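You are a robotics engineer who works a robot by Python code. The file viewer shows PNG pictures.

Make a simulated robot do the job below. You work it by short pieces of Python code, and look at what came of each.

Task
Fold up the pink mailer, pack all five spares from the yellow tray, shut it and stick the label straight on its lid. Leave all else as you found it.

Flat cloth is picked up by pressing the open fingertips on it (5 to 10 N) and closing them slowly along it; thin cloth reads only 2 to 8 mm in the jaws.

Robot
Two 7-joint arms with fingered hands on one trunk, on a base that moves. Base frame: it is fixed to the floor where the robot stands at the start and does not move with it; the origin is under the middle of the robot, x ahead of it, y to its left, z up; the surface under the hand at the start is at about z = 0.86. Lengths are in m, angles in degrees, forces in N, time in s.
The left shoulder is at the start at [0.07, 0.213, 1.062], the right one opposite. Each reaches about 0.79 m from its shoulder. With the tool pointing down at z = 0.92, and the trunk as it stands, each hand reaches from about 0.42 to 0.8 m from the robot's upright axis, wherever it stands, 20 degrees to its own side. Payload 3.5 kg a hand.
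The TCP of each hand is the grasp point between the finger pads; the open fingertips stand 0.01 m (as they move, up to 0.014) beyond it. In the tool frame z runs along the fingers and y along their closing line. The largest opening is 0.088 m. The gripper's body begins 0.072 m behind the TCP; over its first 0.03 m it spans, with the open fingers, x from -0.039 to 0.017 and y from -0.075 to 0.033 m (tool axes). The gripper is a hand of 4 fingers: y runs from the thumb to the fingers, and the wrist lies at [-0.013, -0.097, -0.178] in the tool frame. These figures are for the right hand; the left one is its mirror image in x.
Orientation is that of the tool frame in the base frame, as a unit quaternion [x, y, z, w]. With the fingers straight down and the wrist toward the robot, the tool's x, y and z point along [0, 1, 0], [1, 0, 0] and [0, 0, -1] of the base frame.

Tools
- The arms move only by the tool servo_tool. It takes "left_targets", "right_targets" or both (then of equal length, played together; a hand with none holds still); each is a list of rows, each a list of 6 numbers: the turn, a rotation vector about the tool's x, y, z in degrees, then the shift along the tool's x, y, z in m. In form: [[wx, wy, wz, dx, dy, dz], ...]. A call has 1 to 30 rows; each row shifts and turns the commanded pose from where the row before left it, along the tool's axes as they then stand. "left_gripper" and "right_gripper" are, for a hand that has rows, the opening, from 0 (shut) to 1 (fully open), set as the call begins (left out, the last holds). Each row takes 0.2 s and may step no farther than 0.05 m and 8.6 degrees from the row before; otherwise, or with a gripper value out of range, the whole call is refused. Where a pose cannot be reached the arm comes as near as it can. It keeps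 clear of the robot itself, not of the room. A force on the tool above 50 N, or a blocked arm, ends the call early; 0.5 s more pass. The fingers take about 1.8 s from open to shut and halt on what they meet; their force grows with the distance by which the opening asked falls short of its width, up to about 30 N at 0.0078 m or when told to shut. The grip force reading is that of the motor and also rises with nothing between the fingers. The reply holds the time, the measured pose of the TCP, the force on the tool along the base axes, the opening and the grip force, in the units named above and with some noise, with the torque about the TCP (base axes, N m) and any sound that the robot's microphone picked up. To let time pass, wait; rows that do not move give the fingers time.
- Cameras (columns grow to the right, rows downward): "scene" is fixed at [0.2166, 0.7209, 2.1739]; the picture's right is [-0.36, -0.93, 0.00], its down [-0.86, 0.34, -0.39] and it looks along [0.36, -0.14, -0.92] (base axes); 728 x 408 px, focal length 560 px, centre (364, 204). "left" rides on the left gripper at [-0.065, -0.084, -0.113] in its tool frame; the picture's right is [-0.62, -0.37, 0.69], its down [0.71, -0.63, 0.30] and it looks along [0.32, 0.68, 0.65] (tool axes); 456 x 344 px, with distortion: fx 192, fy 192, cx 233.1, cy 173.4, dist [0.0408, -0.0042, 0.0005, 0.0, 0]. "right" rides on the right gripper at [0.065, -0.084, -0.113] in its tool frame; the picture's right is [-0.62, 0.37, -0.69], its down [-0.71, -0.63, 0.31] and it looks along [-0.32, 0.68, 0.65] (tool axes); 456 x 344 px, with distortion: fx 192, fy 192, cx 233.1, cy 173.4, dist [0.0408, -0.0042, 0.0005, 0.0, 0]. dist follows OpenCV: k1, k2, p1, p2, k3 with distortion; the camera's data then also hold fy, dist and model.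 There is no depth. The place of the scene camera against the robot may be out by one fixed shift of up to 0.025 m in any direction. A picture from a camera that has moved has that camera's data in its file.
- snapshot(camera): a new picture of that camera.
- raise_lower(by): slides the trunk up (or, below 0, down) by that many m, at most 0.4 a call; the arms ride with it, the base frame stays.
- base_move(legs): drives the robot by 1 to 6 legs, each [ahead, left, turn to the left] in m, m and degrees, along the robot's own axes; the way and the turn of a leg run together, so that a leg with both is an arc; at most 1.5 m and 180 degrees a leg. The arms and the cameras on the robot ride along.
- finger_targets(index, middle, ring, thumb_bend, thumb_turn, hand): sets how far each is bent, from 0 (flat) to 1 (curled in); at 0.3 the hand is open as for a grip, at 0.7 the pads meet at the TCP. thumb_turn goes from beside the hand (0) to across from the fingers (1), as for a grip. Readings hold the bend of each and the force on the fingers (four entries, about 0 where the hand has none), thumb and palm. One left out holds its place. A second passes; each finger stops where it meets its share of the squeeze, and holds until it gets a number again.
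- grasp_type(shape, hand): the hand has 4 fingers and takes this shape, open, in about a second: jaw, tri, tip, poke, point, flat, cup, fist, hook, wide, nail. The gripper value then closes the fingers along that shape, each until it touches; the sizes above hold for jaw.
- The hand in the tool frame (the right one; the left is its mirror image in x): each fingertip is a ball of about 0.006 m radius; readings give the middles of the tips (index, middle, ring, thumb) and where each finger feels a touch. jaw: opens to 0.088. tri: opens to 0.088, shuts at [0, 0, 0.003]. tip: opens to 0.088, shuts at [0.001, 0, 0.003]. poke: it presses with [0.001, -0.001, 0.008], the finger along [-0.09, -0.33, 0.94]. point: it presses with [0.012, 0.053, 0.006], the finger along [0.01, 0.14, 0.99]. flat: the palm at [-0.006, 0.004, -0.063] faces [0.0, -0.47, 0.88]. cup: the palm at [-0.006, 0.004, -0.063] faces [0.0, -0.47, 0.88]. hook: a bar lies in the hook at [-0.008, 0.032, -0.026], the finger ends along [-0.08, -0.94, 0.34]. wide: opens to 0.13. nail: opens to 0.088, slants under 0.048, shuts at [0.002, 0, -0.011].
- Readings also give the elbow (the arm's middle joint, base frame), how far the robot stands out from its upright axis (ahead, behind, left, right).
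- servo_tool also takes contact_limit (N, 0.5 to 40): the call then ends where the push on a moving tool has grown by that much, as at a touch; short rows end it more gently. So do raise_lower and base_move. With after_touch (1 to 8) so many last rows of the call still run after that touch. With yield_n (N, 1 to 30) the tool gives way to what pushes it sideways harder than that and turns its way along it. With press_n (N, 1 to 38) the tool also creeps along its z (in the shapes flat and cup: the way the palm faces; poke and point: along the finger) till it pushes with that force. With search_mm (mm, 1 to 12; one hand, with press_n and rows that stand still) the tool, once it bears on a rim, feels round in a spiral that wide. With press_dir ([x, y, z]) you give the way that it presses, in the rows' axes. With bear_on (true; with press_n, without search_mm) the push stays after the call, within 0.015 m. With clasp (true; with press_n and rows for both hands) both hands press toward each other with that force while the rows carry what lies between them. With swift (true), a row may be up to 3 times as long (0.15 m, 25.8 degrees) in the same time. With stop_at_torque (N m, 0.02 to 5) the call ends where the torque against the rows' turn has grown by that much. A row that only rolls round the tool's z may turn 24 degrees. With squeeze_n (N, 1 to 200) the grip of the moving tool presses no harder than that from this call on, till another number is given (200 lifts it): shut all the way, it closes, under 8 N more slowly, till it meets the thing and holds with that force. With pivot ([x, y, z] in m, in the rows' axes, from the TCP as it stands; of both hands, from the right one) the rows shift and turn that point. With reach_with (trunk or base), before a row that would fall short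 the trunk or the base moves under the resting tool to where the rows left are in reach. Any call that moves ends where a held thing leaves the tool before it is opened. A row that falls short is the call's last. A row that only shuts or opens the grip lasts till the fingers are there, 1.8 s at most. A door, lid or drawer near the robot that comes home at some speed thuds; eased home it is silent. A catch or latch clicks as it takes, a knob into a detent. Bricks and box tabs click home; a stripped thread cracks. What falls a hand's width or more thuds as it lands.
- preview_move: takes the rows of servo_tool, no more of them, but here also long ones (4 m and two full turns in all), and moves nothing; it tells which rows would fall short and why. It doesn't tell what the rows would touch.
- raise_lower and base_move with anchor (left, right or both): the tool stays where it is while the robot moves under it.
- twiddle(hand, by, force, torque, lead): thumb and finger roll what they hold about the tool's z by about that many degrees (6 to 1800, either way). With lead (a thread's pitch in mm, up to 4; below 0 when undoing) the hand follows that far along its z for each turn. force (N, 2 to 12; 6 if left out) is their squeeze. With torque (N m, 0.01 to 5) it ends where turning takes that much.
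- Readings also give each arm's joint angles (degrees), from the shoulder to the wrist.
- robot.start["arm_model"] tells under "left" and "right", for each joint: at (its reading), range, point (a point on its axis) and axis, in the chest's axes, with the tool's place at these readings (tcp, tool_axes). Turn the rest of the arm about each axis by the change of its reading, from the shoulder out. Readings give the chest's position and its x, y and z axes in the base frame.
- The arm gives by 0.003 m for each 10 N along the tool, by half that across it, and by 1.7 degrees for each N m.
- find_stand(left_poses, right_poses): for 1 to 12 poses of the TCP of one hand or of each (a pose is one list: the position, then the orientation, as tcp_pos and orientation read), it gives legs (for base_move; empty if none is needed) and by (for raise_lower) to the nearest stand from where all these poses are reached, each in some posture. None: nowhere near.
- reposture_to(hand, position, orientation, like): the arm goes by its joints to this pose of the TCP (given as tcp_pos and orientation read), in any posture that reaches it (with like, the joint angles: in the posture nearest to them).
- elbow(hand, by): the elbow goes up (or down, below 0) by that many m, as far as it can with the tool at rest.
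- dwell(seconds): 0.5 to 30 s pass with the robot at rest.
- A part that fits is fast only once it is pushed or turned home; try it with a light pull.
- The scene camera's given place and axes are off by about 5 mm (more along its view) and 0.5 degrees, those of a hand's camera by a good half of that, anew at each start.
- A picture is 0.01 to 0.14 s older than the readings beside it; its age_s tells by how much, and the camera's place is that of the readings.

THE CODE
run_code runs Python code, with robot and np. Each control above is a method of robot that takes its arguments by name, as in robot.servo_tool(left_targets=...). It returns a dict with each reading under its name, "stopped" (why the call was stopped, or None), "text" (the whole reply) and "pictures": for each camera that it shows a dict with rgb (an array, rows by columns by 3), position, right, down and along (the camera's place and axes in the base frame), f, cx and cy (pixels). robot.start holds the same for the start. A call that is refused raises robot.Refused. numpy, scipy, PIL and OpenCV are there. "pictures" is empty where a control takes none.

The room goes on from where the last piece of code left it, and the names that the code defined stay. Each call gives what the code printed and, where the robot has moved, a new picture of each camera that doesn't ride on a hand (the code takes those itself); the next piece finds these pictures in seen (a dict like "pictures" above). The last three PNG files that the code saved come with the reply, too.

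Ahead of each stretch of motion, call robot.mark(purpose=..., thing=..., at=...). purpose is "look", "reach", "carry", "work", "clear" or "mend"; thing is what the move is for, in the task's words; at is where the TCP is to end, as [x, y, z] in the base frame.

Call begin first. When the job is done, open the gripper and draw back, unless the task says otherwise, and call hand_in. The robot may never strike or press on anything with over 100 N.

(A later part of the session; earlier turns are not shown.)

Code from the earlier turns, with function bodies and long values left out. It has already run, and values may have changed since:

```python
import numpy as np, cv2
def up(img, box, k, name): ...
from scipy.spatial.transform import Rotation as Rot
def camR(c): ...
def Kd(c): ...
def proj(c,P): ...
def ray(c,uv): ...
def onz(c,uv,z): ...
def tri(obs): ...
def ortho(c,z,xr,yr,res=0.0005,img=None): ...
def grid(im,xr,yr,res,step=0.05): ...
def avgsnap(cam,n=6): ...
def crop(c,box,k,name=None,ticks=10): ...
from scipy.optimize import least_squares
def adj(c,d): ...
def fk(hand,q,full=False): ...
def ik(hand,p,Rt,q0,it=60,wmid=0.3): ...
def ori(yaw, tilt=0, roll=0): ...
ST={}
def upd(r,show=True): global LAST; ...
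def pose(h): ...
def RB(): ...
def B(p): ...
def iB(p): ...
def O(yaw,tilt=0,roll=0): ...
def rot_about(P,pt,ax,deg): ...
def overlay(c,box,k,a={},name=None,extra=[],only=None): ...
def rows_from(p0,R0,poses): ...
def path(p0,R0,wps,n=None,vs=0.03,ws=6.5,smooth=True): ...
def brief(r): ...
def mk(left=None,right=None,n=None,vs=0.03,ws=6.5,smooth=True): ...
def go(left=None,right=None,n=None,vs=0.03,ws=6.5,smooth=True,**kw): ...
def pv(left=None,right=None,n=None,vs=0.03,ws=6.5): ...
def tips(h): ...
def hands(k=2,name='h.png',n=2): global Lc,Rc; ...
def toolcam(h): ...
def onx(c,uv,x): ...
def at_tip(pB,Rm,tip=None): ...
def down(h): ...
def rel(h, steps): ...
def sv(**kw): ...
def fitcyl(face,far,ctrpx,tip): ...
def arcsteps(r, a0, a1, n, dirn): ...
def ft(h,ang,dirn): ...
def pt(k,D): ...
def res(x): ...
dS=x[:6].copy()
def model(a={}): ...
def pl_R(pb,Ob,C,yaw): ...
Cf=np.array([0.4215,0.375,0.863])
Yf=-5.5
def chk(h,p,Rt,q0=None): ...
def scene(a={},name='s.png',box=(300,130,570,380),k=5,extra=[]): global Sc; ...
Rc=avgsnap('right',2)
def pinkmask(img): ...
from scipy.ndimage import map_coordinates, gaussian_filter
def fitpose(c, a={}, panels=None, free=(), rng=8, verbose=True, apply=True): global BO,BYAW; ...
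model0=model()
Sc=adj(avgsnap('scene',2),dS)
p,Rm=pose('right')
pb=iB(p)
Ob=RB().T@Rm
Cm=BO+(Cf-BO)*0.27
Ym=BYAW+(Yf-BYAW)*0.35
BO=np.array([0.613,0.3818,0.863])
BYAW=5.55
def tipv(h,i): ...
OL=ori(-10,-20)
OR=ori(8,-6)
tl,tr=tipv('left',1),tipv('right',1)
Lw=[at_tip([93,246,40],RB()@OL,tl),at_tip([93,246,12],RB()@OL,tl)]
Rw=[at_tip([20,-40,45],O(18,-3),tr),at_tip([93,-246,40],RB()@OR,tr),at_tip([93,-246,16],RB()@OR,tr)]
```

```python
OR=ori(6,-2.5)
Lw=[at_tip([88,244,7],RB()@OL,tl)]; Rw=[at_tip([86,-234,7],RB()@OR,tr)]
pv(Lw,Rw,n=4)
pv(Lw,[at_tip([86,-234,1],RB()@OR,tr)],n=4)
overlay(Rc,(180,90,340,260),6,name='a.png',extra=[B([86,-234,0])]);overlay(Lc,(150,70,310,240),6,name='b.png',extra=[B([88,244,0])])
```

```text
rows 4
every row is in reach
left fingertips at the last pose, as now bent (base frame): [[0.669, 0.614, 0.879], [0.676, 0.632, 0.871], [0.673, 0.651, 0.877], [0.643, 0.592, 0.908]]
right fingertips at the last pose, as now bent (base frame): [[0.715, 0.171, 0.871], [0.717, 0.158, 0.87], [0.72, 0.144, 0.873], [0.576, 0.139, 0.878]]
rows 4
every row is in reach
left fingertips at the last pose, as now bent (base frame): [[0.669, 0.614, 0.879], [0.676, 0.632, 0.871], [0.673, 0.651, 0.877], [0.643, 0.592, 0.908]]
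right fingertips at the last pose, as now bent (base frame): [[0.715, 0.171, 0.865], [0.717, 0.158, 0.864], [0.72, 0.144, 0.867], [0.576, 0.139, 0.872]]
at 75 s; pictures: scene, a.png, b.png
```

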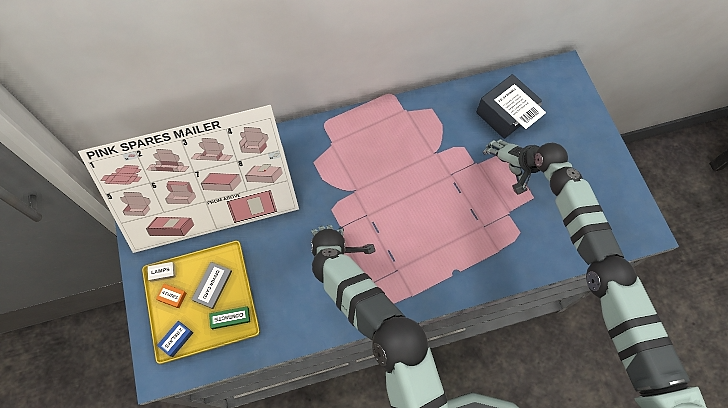

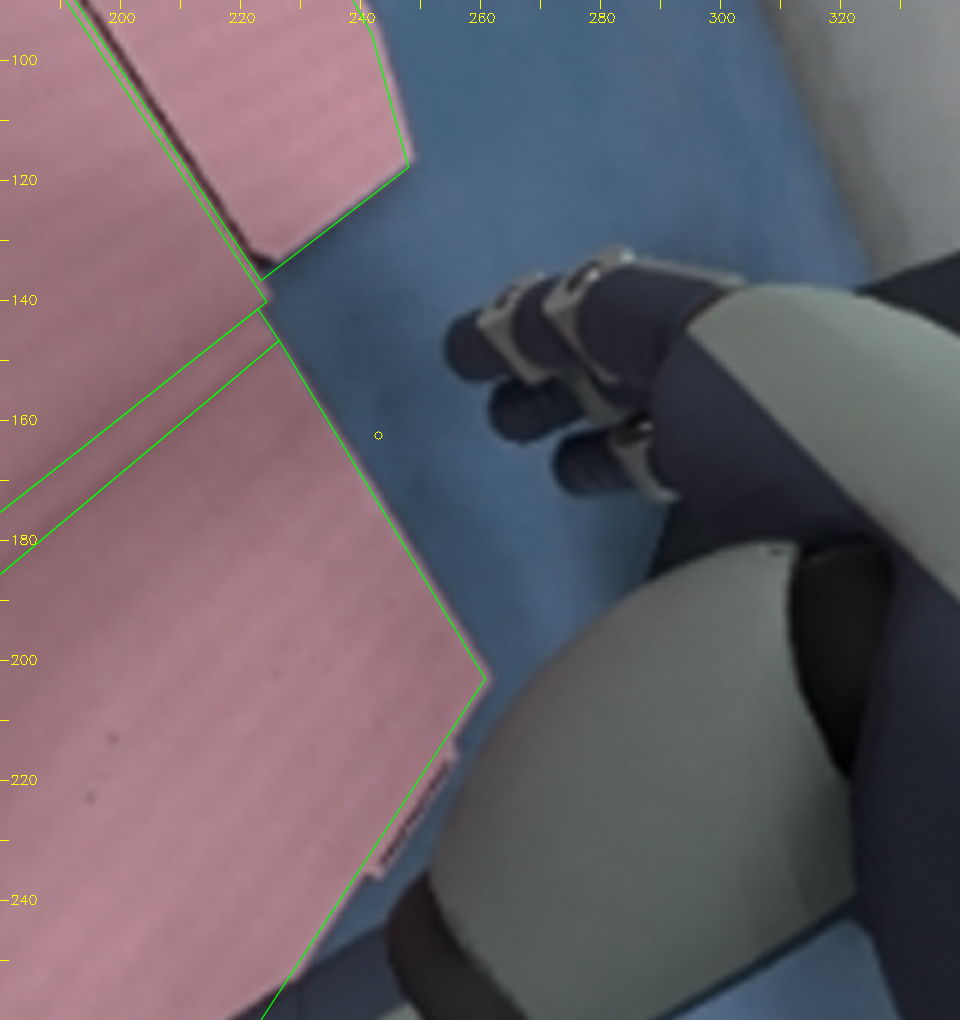

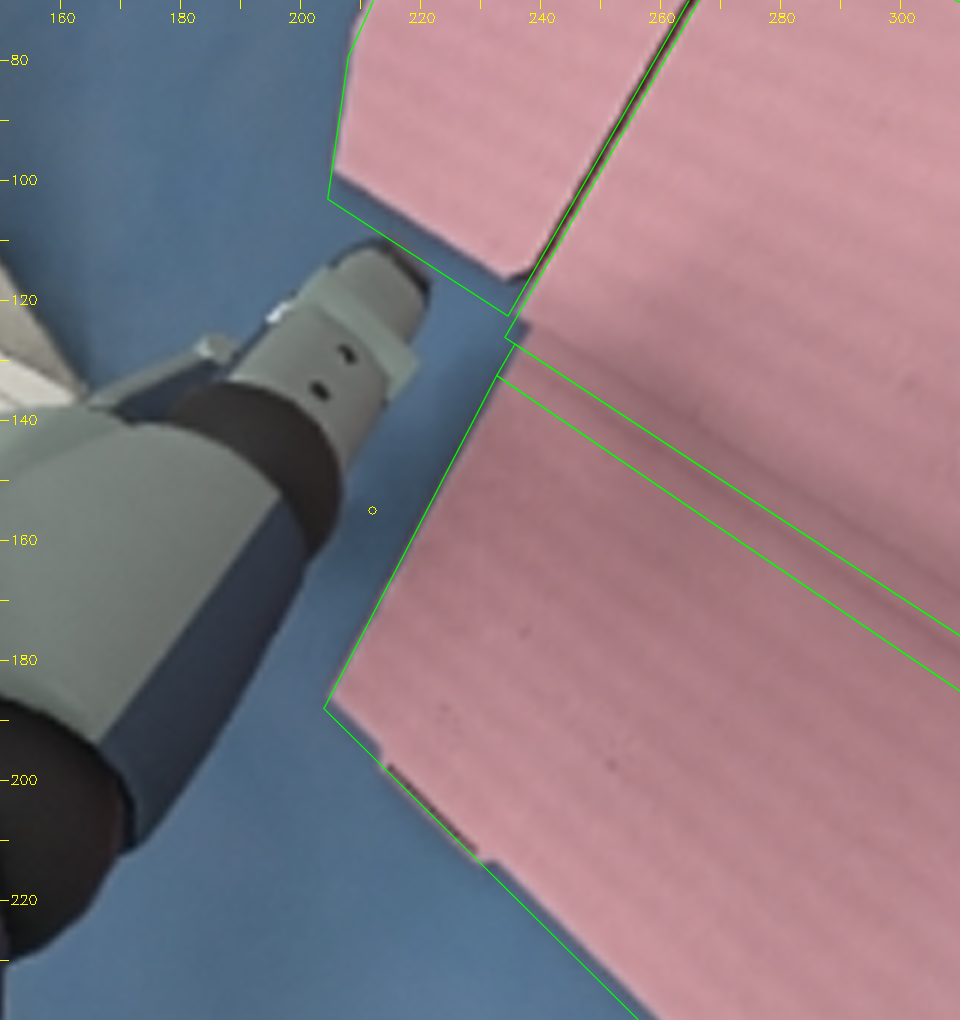

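```python
import re,ast
def cmdpos(h):
    t=robot.preview_move(**{h+'_targets':[[0]*6]})['text']
    m=re.search(r'\(base frame\): (\[\[.*\]\])',t); T=np.array(ast.literal_eval(m.group(1))); p,Rm=pose(h)
    return (T-np.array(ST[h+'_fingertips'])@Rm.T).mean(0)
print([np.round((cmdpos(h)-pose(h)[0])*1000,1) for h in('left','right')])
Lw=[at_tip([88,242,6],RB()@OL,tl)]; Rw=[at_tip([89,-235,6],RB()@OR,tr)]
r=go(Lw,Rw,n=3)
pd=np.array(down('left'))+np.array(down('right')); pd=[float(x) for x in pd/np.linalg.norm(pd)]
r=sv(left_targets=[[0]*6]*4,right_targets=[[0]*6]*4,press_n=2,press_dir=pd)
print(tips('left'),tips('right'))
print([np.round((cmdpos(h)-pose(h)[0])*1000,1) for h in('left','right')])
```

```text
[array([-0.9, -1.1,  1.2]), array([-4. ,  0.6,  1.2])]
t 76.5 stopped: None
  left B [ -2.1 248.6  22.5] F(box) [1.3 0.7 0.1] w 0.0001 g 0.1 ff [0.0, 0.1, 0.0, 0.1, 0.1, 0.1] q [116.  -2. -24.  66. -28. -31.  14.]
  right B [  13.7 -232.4   -2.5] F(box) [-0.1 -0.5  0.5] w 0.1285 g 0.1 ff [0.0, 0.0, 0.1, 0.0, 0.0, 0.1] q [100.   7.  12.  37.  -1. -30. -24.]
  > left joints allow a turn about the tool's z of: [50.0, -80.0]
  > right joints allow a turn about the tool's z of: [50.0, -10.0]
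t 77.8 stopped: None
  left B [ -1.7 247.8  19.3] F(box) [ 0.4  0.2 -0.1] w 0.0001 g 0.0 ff [0.0, 0.0, 0.1, 0.0, 0.0, 0.0] q [116.  -2. -24.  66. -28. -31.  14.]
  right B [  14.5 -232.1   -5.8] F(box) [-0.   0.6  0.8] w 0.1285 g 0.1 ff [0.0, 0.2, 0.0, 0.0, 0.1, 0.0] q [ 99.   7.  12.  37.  -1. -30. -24.]
  > left joints allow a turn about the tool's z of: [50.0, -80.0]
  > right joints allow a turn about the tool's z of: [50.0, -10.0]
[[ 78.77   224.2419  10.9402]
 [ 87.3595 241.6295   3.5138]
 [ 86.1716 260.8151  10.0185]
 [ 50.1165 204.2448  39.8571]] [[  85.2161 -220.1971    2.8912]
 [  87.0018 -234.3907    2.8381]
 [  87.4343 -248.3195    4.7417]
 [ -55.3211 -239.0461   10.588 ]]
[array([-1.5, -0. , -0.1]), array([-0.9,  0.1, -0.3])]
at 78 s; pictures: scene
```

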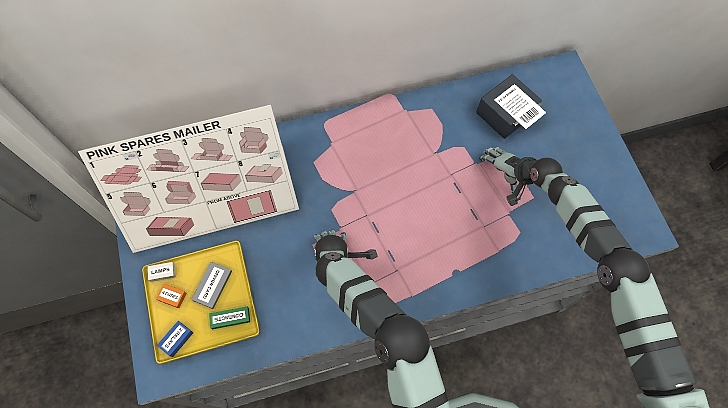

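```python
C0,Y0=BO.copy(),BYAW
def dragw(h,f,tv,vv,Ob):
    C=C0+(Cf-C0)*f; Y=Y0+(Yf-Y0)*min(1,f*1.15); p,Rm=pl_R([81.3,vv,0],Ob,C,Y); p=p-Rm@tv; p[2]=pose(h)[0][2]; return p,Rm
def dragrows(fs):
    return {h+'_targets':rows_from(*pose(h),[dragw(h,f,tv,vv,Ob) for f in fs]) for h,tv,vv,Ob in (('left',tl,241.6,OL),('right',tr,-234.4,OR))}
robot.mark(purpose='carry',thing='pink mailer to the bench edge',at=list(dragw('right',1,tr,-234,OR)[0]))
a=dragrows([0,0.03,0.08,0.15,0.23,0.3,0.35])
for k in a: a[k]=[[0]*6]*2+a[k]
r=sv(**a,press_n=3,press_dir=pd)
BO=C0+(Cf-C0)*0.35; BYAW=Y0+(Yf-Y0)*0.35*1.15
print(tips('left')[1],tips('right')[1])
scene(box=(300,100,570,350))
```

```text
t 80.1 stopped: None
  left B [-57.3 254.4  15.2] F(box) [0.8 1.6 1.5] w 0.0001 g 0.1 ff [0.1, 1.8, 0.0, 0.1, 0.1, 0.0] q [123.  -7. -27.  85. -30. -20.   6.]
  right B [ -73.2 -227.7   -7.7] F(box) [ 3.5 -0.8  7.7] w 0.13 g 0.2 ff [3.3, 5.1, 0.0, 0.1, 0.3, 0.1] q [118.  12.   9.  80.   0.  -4. -24.]
  > left joints allow a turn about the tool's z of: [70.0, -110.0]
  > right joints allow a turn about the tool's z of: [80.0, -60.0]
[ 78.8632 243.7966   0.6045] [  85.054  -232.3125    2.5797]
at 80 s; pictures: scene, s.png
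```

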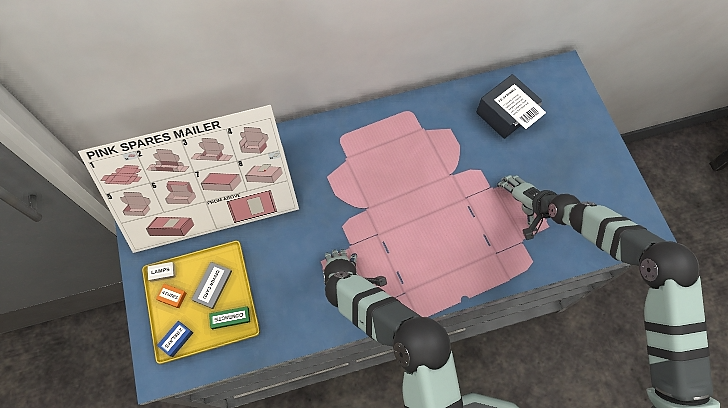

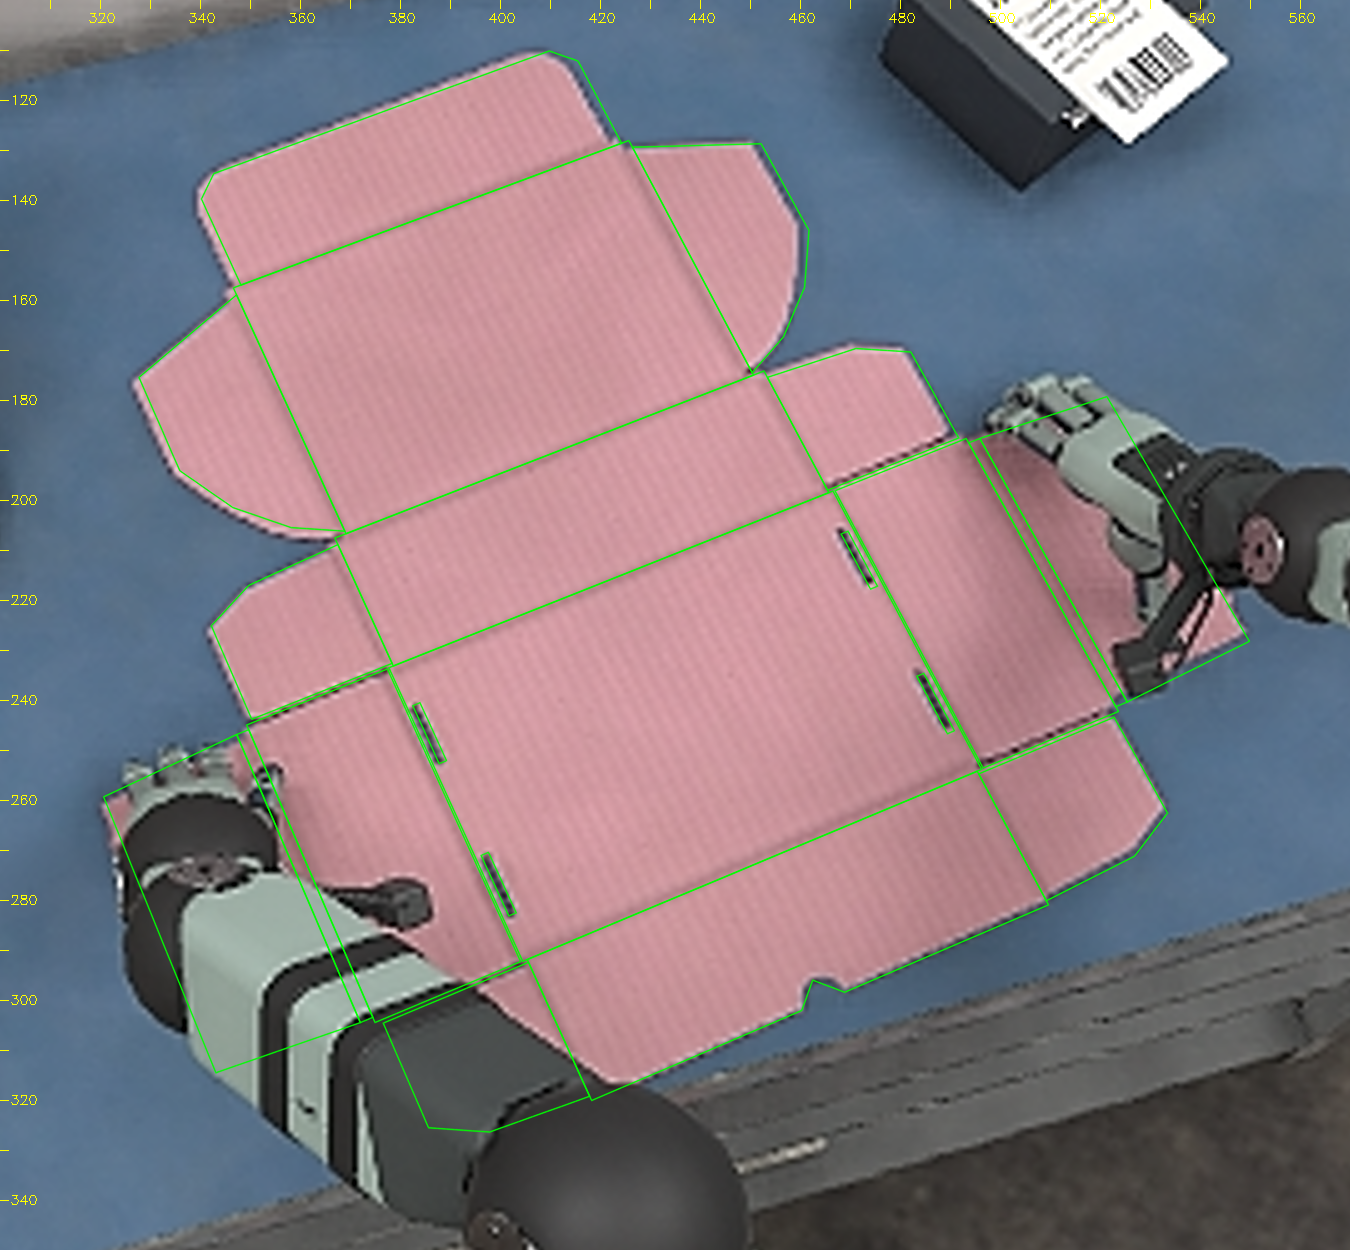

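```python
OR=ori(6,-5)
a=dragrows([0.39,0.46,0.54,0.62,0.70,0.78,0.86,0.93,0.98,1.0])
# keep the right fingertips (not the TCP) at their height while the hand tips
p,Rm=pose('right'); zt=(p+Rm@tr)[2]+0.0008
ps_=[]
for f in [0.39,0.46,0.54,0.62,0.70,0.78,0.86,0.93,0.98,1.0]:
    q,Q=dragw('right',f,tr,-234.4,OR); q[2]=zt-(Q@tr)[2]; ps_.append((q,Q))
a['right_targets']=rows_from(p,Rm,ps_)
r=sv(**a,press_n=3,press_dir=pd)
BO=Cf.copy(); BYAW=Yf
scene(box=(320,130,590,390)); fitpose(Sc)
print(tips('left')[1],tips('right'))
print([np.round((cmdpos(h)-pose(h)[0])*1000,1) for h in('left','right')])
```

```text
t 82.6 stopped: None
  left B [-104.1  243.4   17.3] F(box) [ 1.5 -0.5  1.6] w 0.0001 g 0.0 ff [0.0, 1.3, 0.1, 0.1, 0.0, 0.0] q [132. -13. -28. 110. -34.  -7.  -6.]
  right B [-143.3 -233.4   -0.7] F(box) [3.4 0.4 7.2] w 0.1295 g 0.1 ff [2.7, 5.2, 0.0, 0.1, 0.0, 0.0] q [136.  18.   4. 120.   5.  15. -20.]
  > left joints allow a turn about the tool's z of: [90.0, -10.0]
  > right joints allow a turn about the tool's z of: [230.0, -210.0]
fit [ 0.9  1.6 -0. ] n 117 med 0.28
BO [0.4224 0.3766 0.863 ] yaw -5.53
[ 80.238  237.3586   2.5392] [[  76.649  -219.9781    5.7904]
 [  78.8639 -235.2194    3.4587]
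 [  80.8244 -249.3061    6.5641]
 [ -61.5881 -241.1249   18.8536]]
[array([ 0.8,  0.5, -0.6]), array([-1.3, -0.8, -5.9])]
at 83 s; pictures: scene, s.png
```

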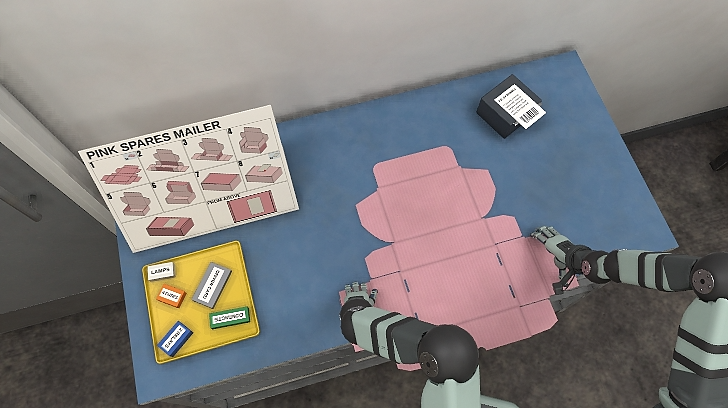

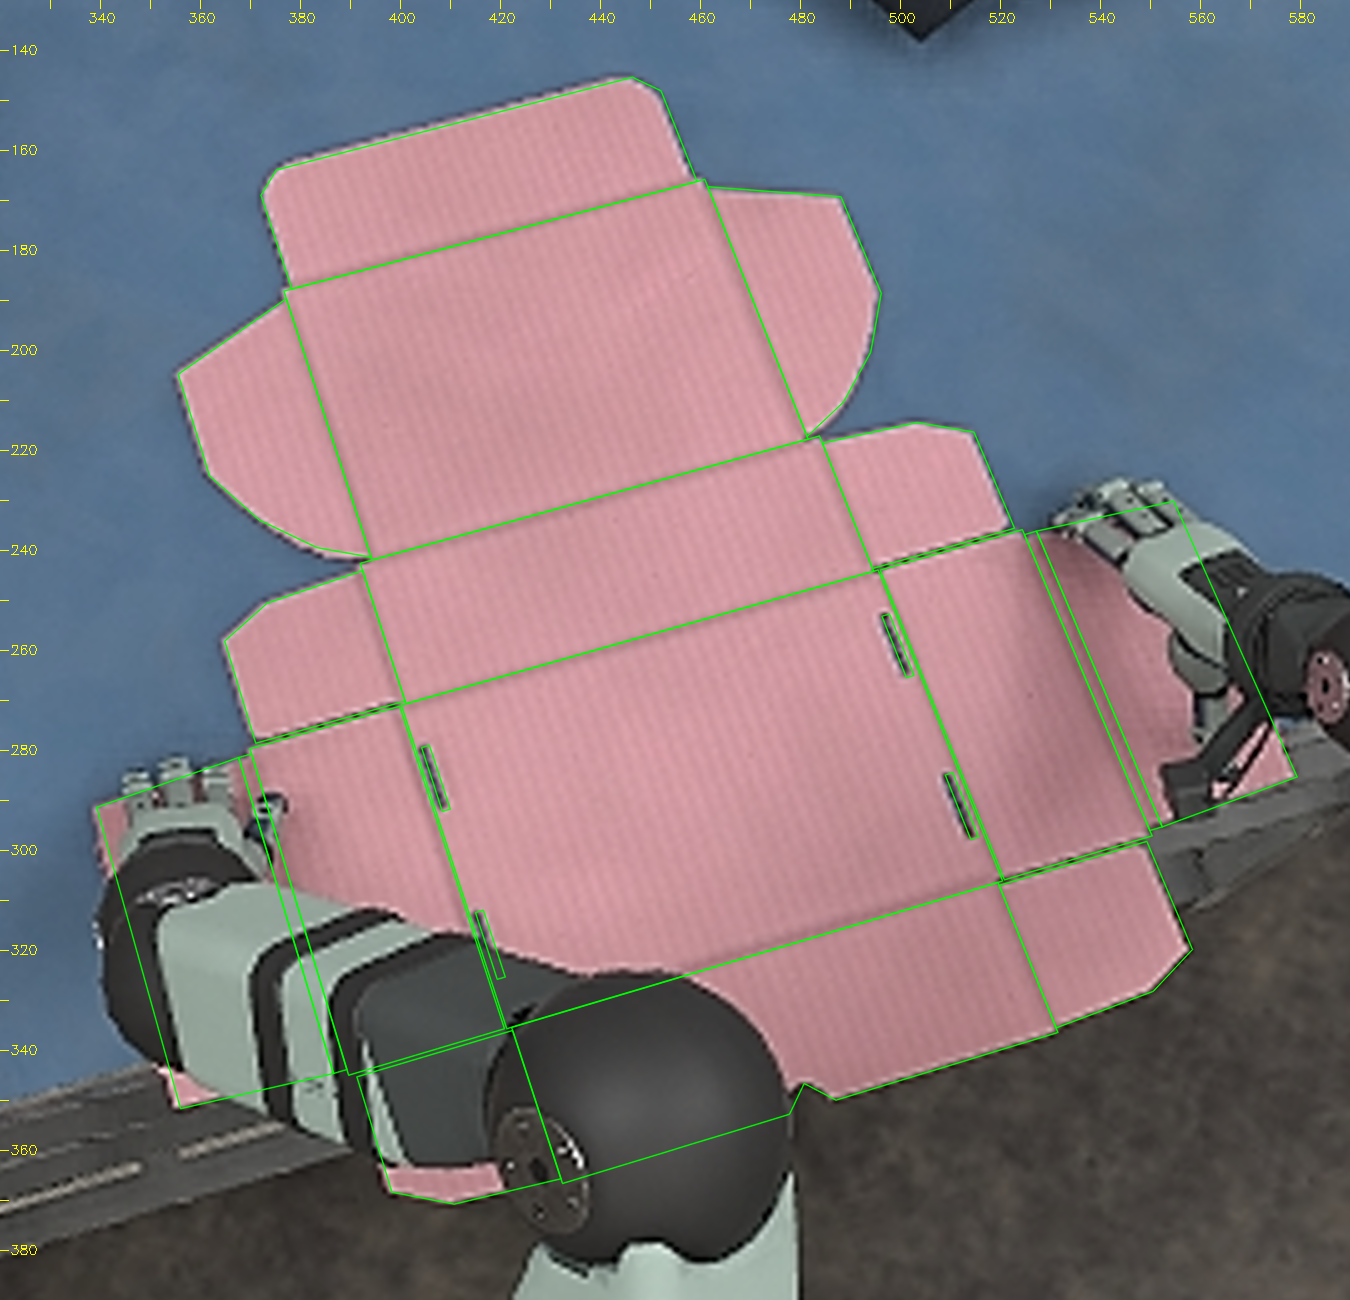

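```python
def cpose(h): return cmdpos(h),pose(h)[1]
def mk(left=None,right=None,n=None,vs=0.03,ws=6.5,smooth=True):
    W={h:w for h,w in (('left',left),('right',right)) if w}; S={h:cpose(h) for h in W}
    if n is None: n=max(len(path(*S[h],w,None,vs,ws,smooth)) for h,w in W.items())
    return {h+'_targets':rows_from(*S[h],path(*S[h],w,n,vs,ws,smooth)) for h,w in W.items()}
def go(left=None,right=None,n=None,vs=0.03,ws=6.5,smooth=True,force=False,**kw):
    a=mk(left,right,n,vs,ws,smooth); t=robot.preview_move(**a)['text']
    if 'every row is in reach' not in t and not force: raise RuntimeError(t)
    r=upd(robot.servo_tool(**a,**kw),False); brief(r); return r
tth=tipv('right',3)
robot.mark(purpose='reach',thing='overhang and lid of the pink mailer',at=list(at_tip([-90,-45,8],O(25,16),tth)[0]))
Lw=[at_tip([110,245,45],O(-20,-12),tl),at_tip([205,208,45],O(-65,15),tl)]
Rw=[at_tip([-55,-225,45],O(10,0),tth),at_tip([-90,-60,30],O(24,14),tth),at_tip([-90,-45,10],O(25,16),tth)]
r=go(Lw,Rw)
r=upd(robot.finger_targets(hand='left',thumb_bend=0.92,thumb_turn=0.97),False); print(ST['left_fingertips'])
print(tips('left'),tips('right')); hands(); scene(box=(300,130,590,390))
```

```text
t 86.3 stopped: None
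  left B [162.7 277.9   6.9] F(box) [-0.4 -0.1  0.4] w 0.0001 g 0.0 ff [0.0, 0.0, 0.1, 0.0, 0.0, 0.0] q [ 84.  31.  34.  22. -46. -62. -55.]
  right B [-23.1 -13.9  17.5] F(box) [ 0.1  0.2 -1.6] w 0.1295 g 0.0 ff [0.0, 0.0, 0.1, 0.1, 0.0, 0.1] q [132.  -7.  27. 128.  12.  46.  -4.]
  > left joints allow a turn about the tool's z of: [0.0, 0.0]
  > right joints allow a turn about the tool's z of: [0.0, -150.0]
[[-0.0095, 0.0812, -0.0206], [0.0093, 0.0893, -0.0157], [0.0278, 0.0825, -0.0201], [-0.0361, 0.0247, -0.0257]]
[[184.092  207.5008  46.2614]
 [204.9596 207.2995  43.5115]
 [218.4194 222.1557  45.9564]
 [136.1433 246.7314  36.8961]] [[ 33.6225  17.3984  46.4482]
 [ 40.0109   5.4919  44.901 ]
 [ 45.4421  -7.6668  47.9458]
 [-88.4949 -44.0176  12.7495]]
at 88 s; pictures: scene, h.png, s.png
```

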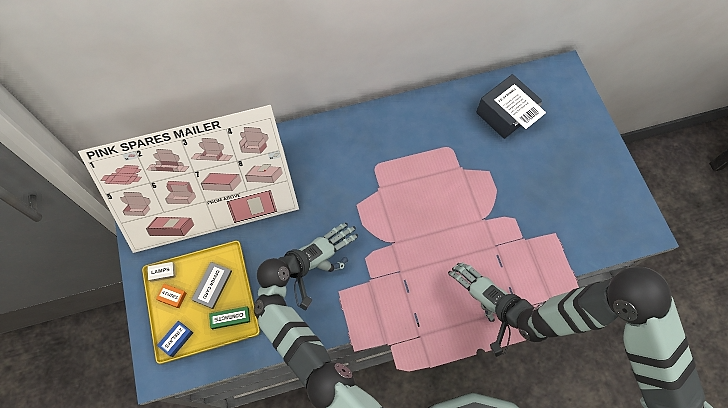

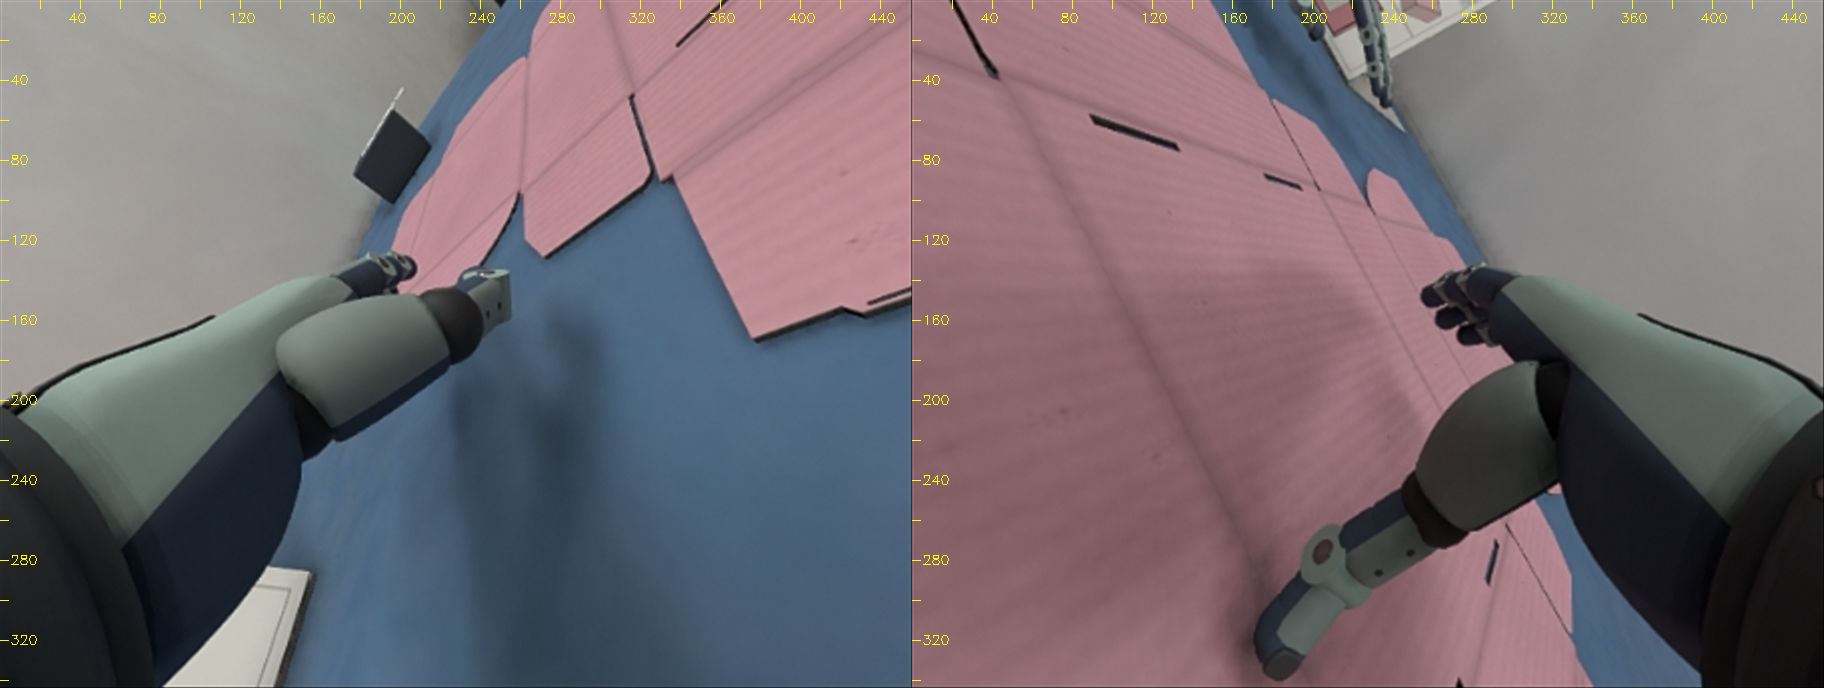

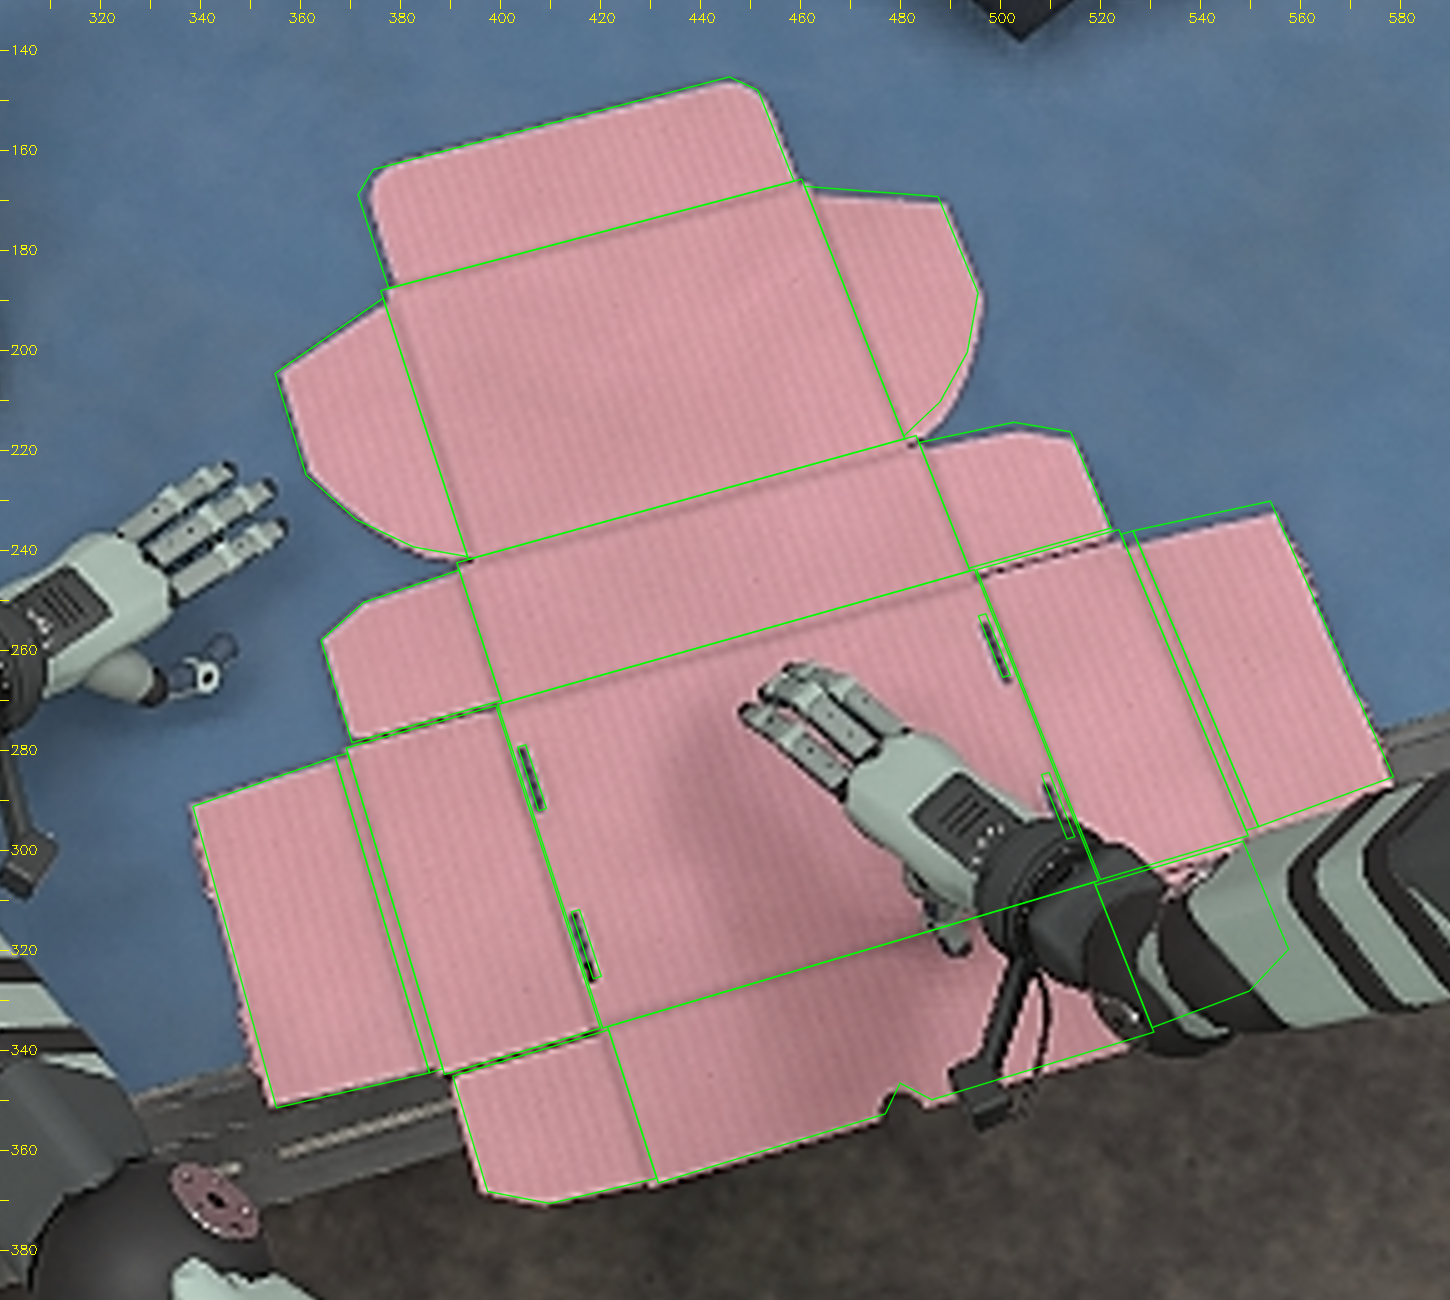

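```python
fitpose(Sc); print(ST['left_bend'])
tl=tipv('left',1)
robot.mark(purpose='work',thing='tip the pink mailer to get under its lid',at=list(at_tip([-87,-45,-4],O(25,16),tth)[0]))
r=go([at_tip([205,205,26],O(-62,15),tl)],[at_tip([-87,-45,6],O(25,16),tth),at_tip([-87.5,-45,-4.5],O(25,16),tth)],n=6)
print(ST['left_fingertips'],ST['left_bend']); print(tips('left'),tips('right')); hands(); scene(box=(300,130,590,390))
```

```text
fit [-2.6  1.8 -0.8] n 151 med 0.29
BO [0.4198 0.3784 0.863 ] yaw -6.31
[0.0, 0.0, 0.0, 0.98, 0.32]
t 89.8 stopped: None
  left B [158.3 272.6 -11.3] F(box) [-0.3 -0.  -0.5] w 0.0467 g 0.0 ff [0.1, 0.0, 0.0, 0.0, 0.0, 0.0] q [ 82.  30.  29.  23. -51. -55. -52.]
  right B [-21.9 -15.1   3.1] F(box) [ 0.4 -0.6  3.5] w 0.1297 g 0.1 ff [0.1, 0.0, 0.1, 0.0, 2.9, 0.0] q [129. -10.  27. 127.  15.  50.   0.]
  > left joints allow a turn about the tool's z of: [0.0, 0.0]
  > right joints allow a turn about the tool's z of: [0.0, 0.0]
[[-0.0095, 0.0812, -0.0206], [0.0093, 0.0893, -0.0157], [0.0278, 0.0825, -0.0201], [-0.0361, 0.0247, -0.0257]] [0.0, 0.0, 0.0, 1.0, 0.28]
[[183.8225 203.6596  30.0075]
 [204.6928 204.3235  27.3519]
 [217.4985 219.7559  29.7409]
 [134.2981 240.7471  20.1246]] [[ 34.2273  15.7968  33.7557]
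 [ 40.6194   3.8742  32.3544]
 [ 45.9261  -9.3081  35.5143]
 [-87.1149 -45.1653  -3.3915]]
at 90 s; pictures: scene, h.png, s.png
```

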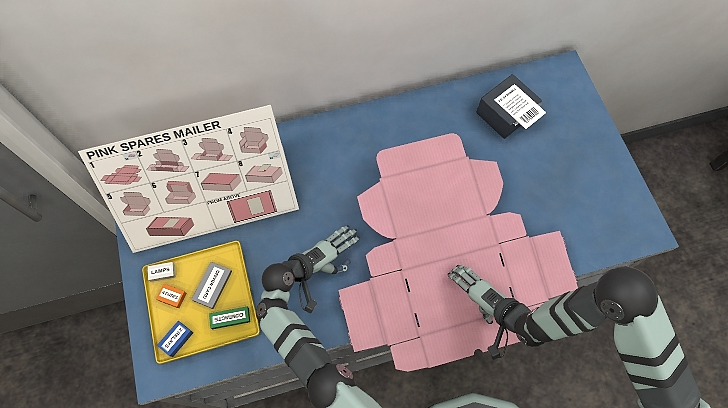

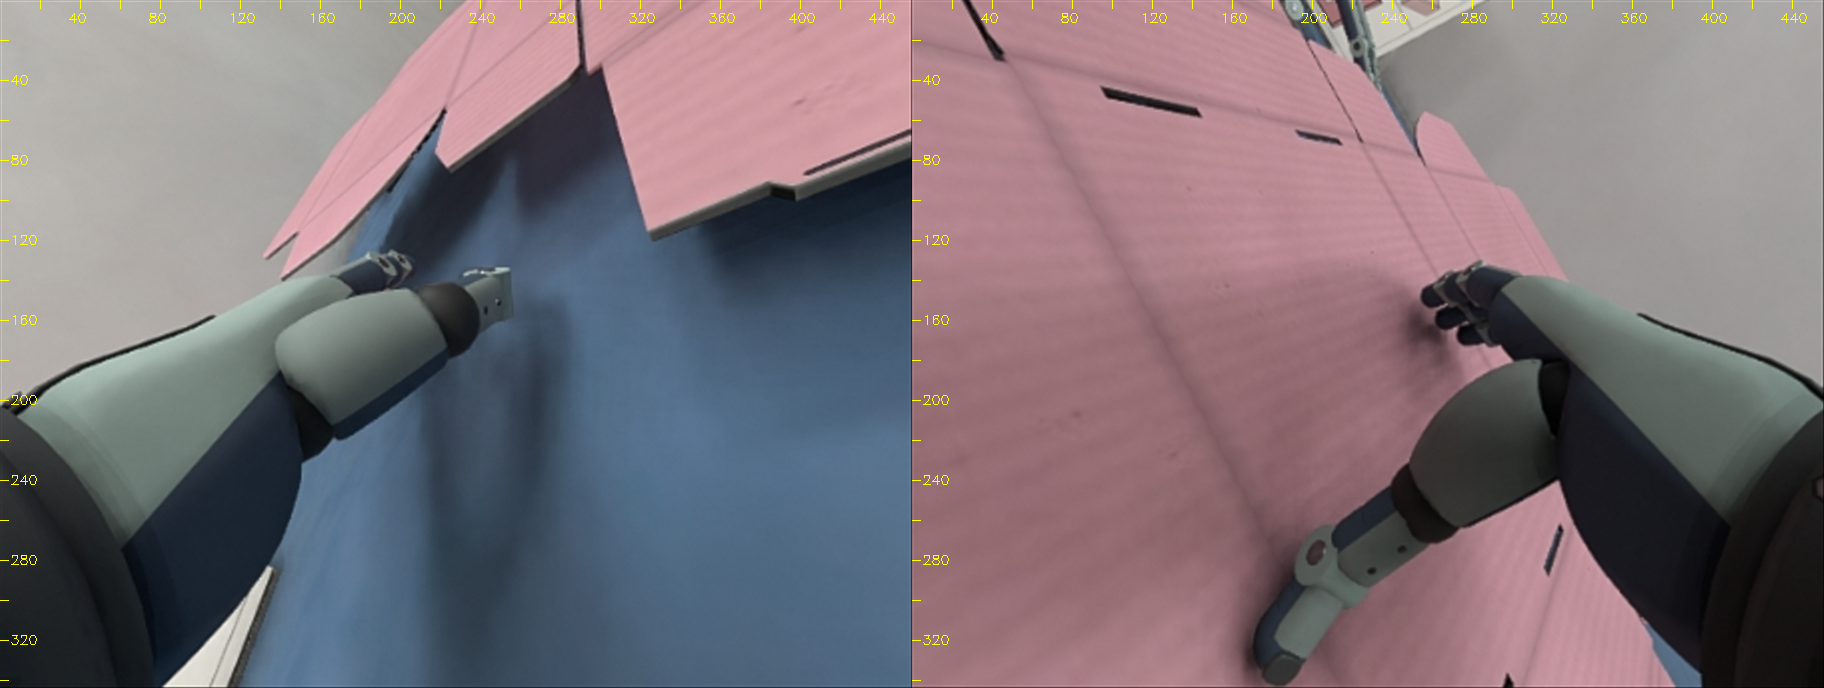

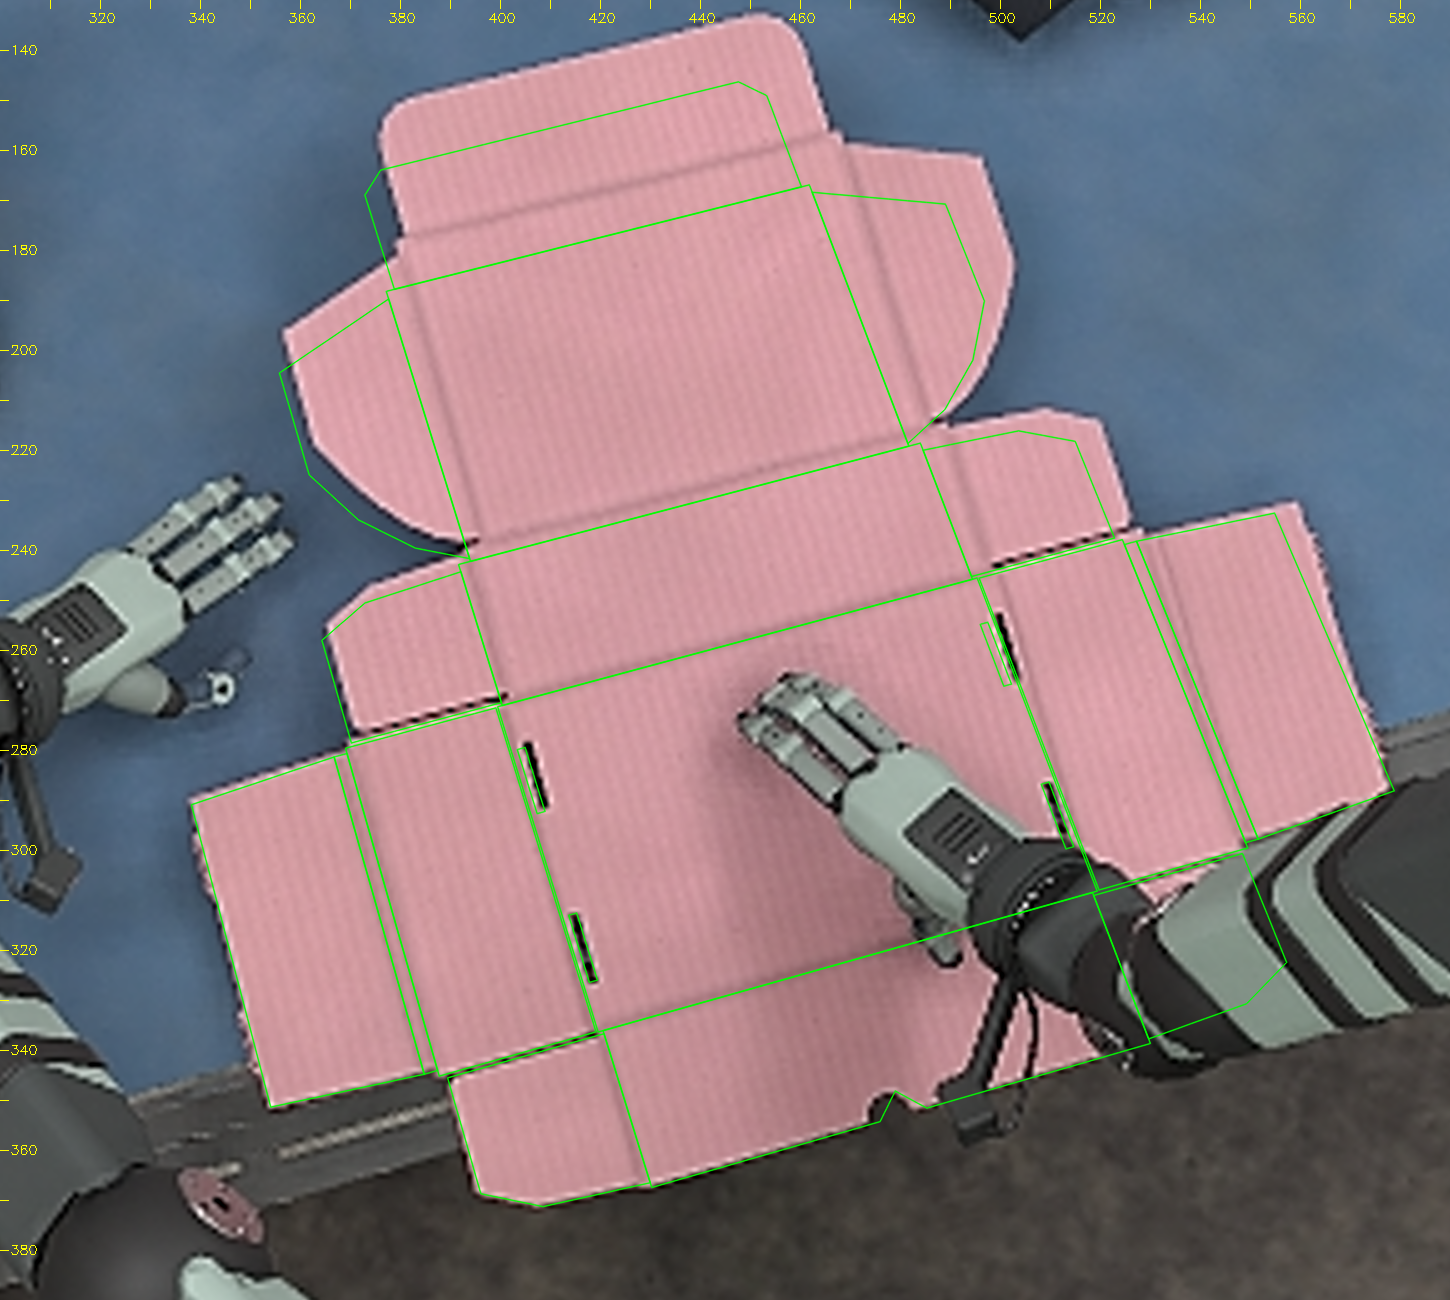

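```python
robot.mark(purpose='reach',thing='lid and back wall of the pink mailer',at=list(at_tip([236,116,31],O(-62,15),tl)[0]))
r=go([at_tip([222,160,27],O(-62,15),tl),at_tip([236,116,31],O(-62,15),tl)],n=6)
tr=tipv('right',1)
robot.mark(purpose='work',thing='hold the base panel of the pink mailer down',at=list(at_tip([36,4,5],O(25,-3),tr)[0]))
r=go(right=[at_tip([38,4,24],O(25,7),tr),at_tip([37,4,4],O(25,-3),tr)],n=6)
r=sv(right_targets=[[0]*6]*4,press_n=20,press_dir=down('right'),bear_on=True)
print(tips('left'),tips('right')); hands(); scene(box=(300,110,590,390),a=dict(K=18))
```

```text
t 91.5 stopped: None
  left B [189.8 183.3  -8.4] F(box) [ 1.1  0.5 -0.7] w 0.0474 g 0.2 ff [0.4, 0.1, 0.0, 0.1, 0.0, 0.0] q [ 84.  19.  21.  21. -50. -45. -43.]
  right B [-22.2 -15.3   0.5] F(box) [-0.1 -0.2  1.2] w 0.1297 g 0.1 ff [0.0, 0.0, 0.0, 0.0, 0.6, 0.0] q [129. -10.  27. 127.  16.  51.   0.]
  > left joints allow a turn about the tool's z of: [0.0, 0.0]
t 93.2 stopped: None
  left B [188.9 184.8  -8.8] F(box) [0.7 1.2 0.1] w 0.0511 g 1.9 ff [2.8, 0.1, 0.1, 0.0, 0.8, 0.0] q [ 84.  19.  21.  21. -50. -45. -43.]
  right B [-27.8 -18.8   1.7] F(box) [ 1.1 -0.8  8. ] w 0.1297 g 0.1 ff [0.5, 7.4, 0.1, 0.1, 0.0, 0.1] q [134.  -8.  29. 120.  15.  21.  -2.]
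  > right joints allow a turn about the tool's z of: [20.0, -180.0]
t 94.5 stopped: None
  left B [189.7 185.1  -7.9] F(box) [ 0.6  1.9 -0.1] w 0.0493 g 2.2 ff [2.9, 0.0, 0.0, 0.1, 1.1, 0.0] q [ 84.  19.  21.  21. -50. -45. -43.]
  right B [-26.4 -17.4  -6.8] F(box) [ 2.1  0.8 12.2] w 0.1296 g 0.1 ff [0.1, 13.0, 0.0, 0.0, 0.0, 0.0] q [132.  -9.  29. 120.  15.  23.  -2.]
  > right joints allow a turn about the tool's z of: [20.0, -180.0]
[[215.0567 116.6255  31.9767]
 [236.5612 116.682   29.8897]
 [249.2653 132.1686  32.4632]
 [164.5508 155.9176  27.3   ]] [[ 35.3912  16.7328   5.2179]
 [ 43.9917   4.9449   4.5344]
 [ 47.4927  -8.8493   5.64  ]
 [-90.3936 -46.5071   6.2596]]
at 95 s; pictures: scene, h.png, s.png
```

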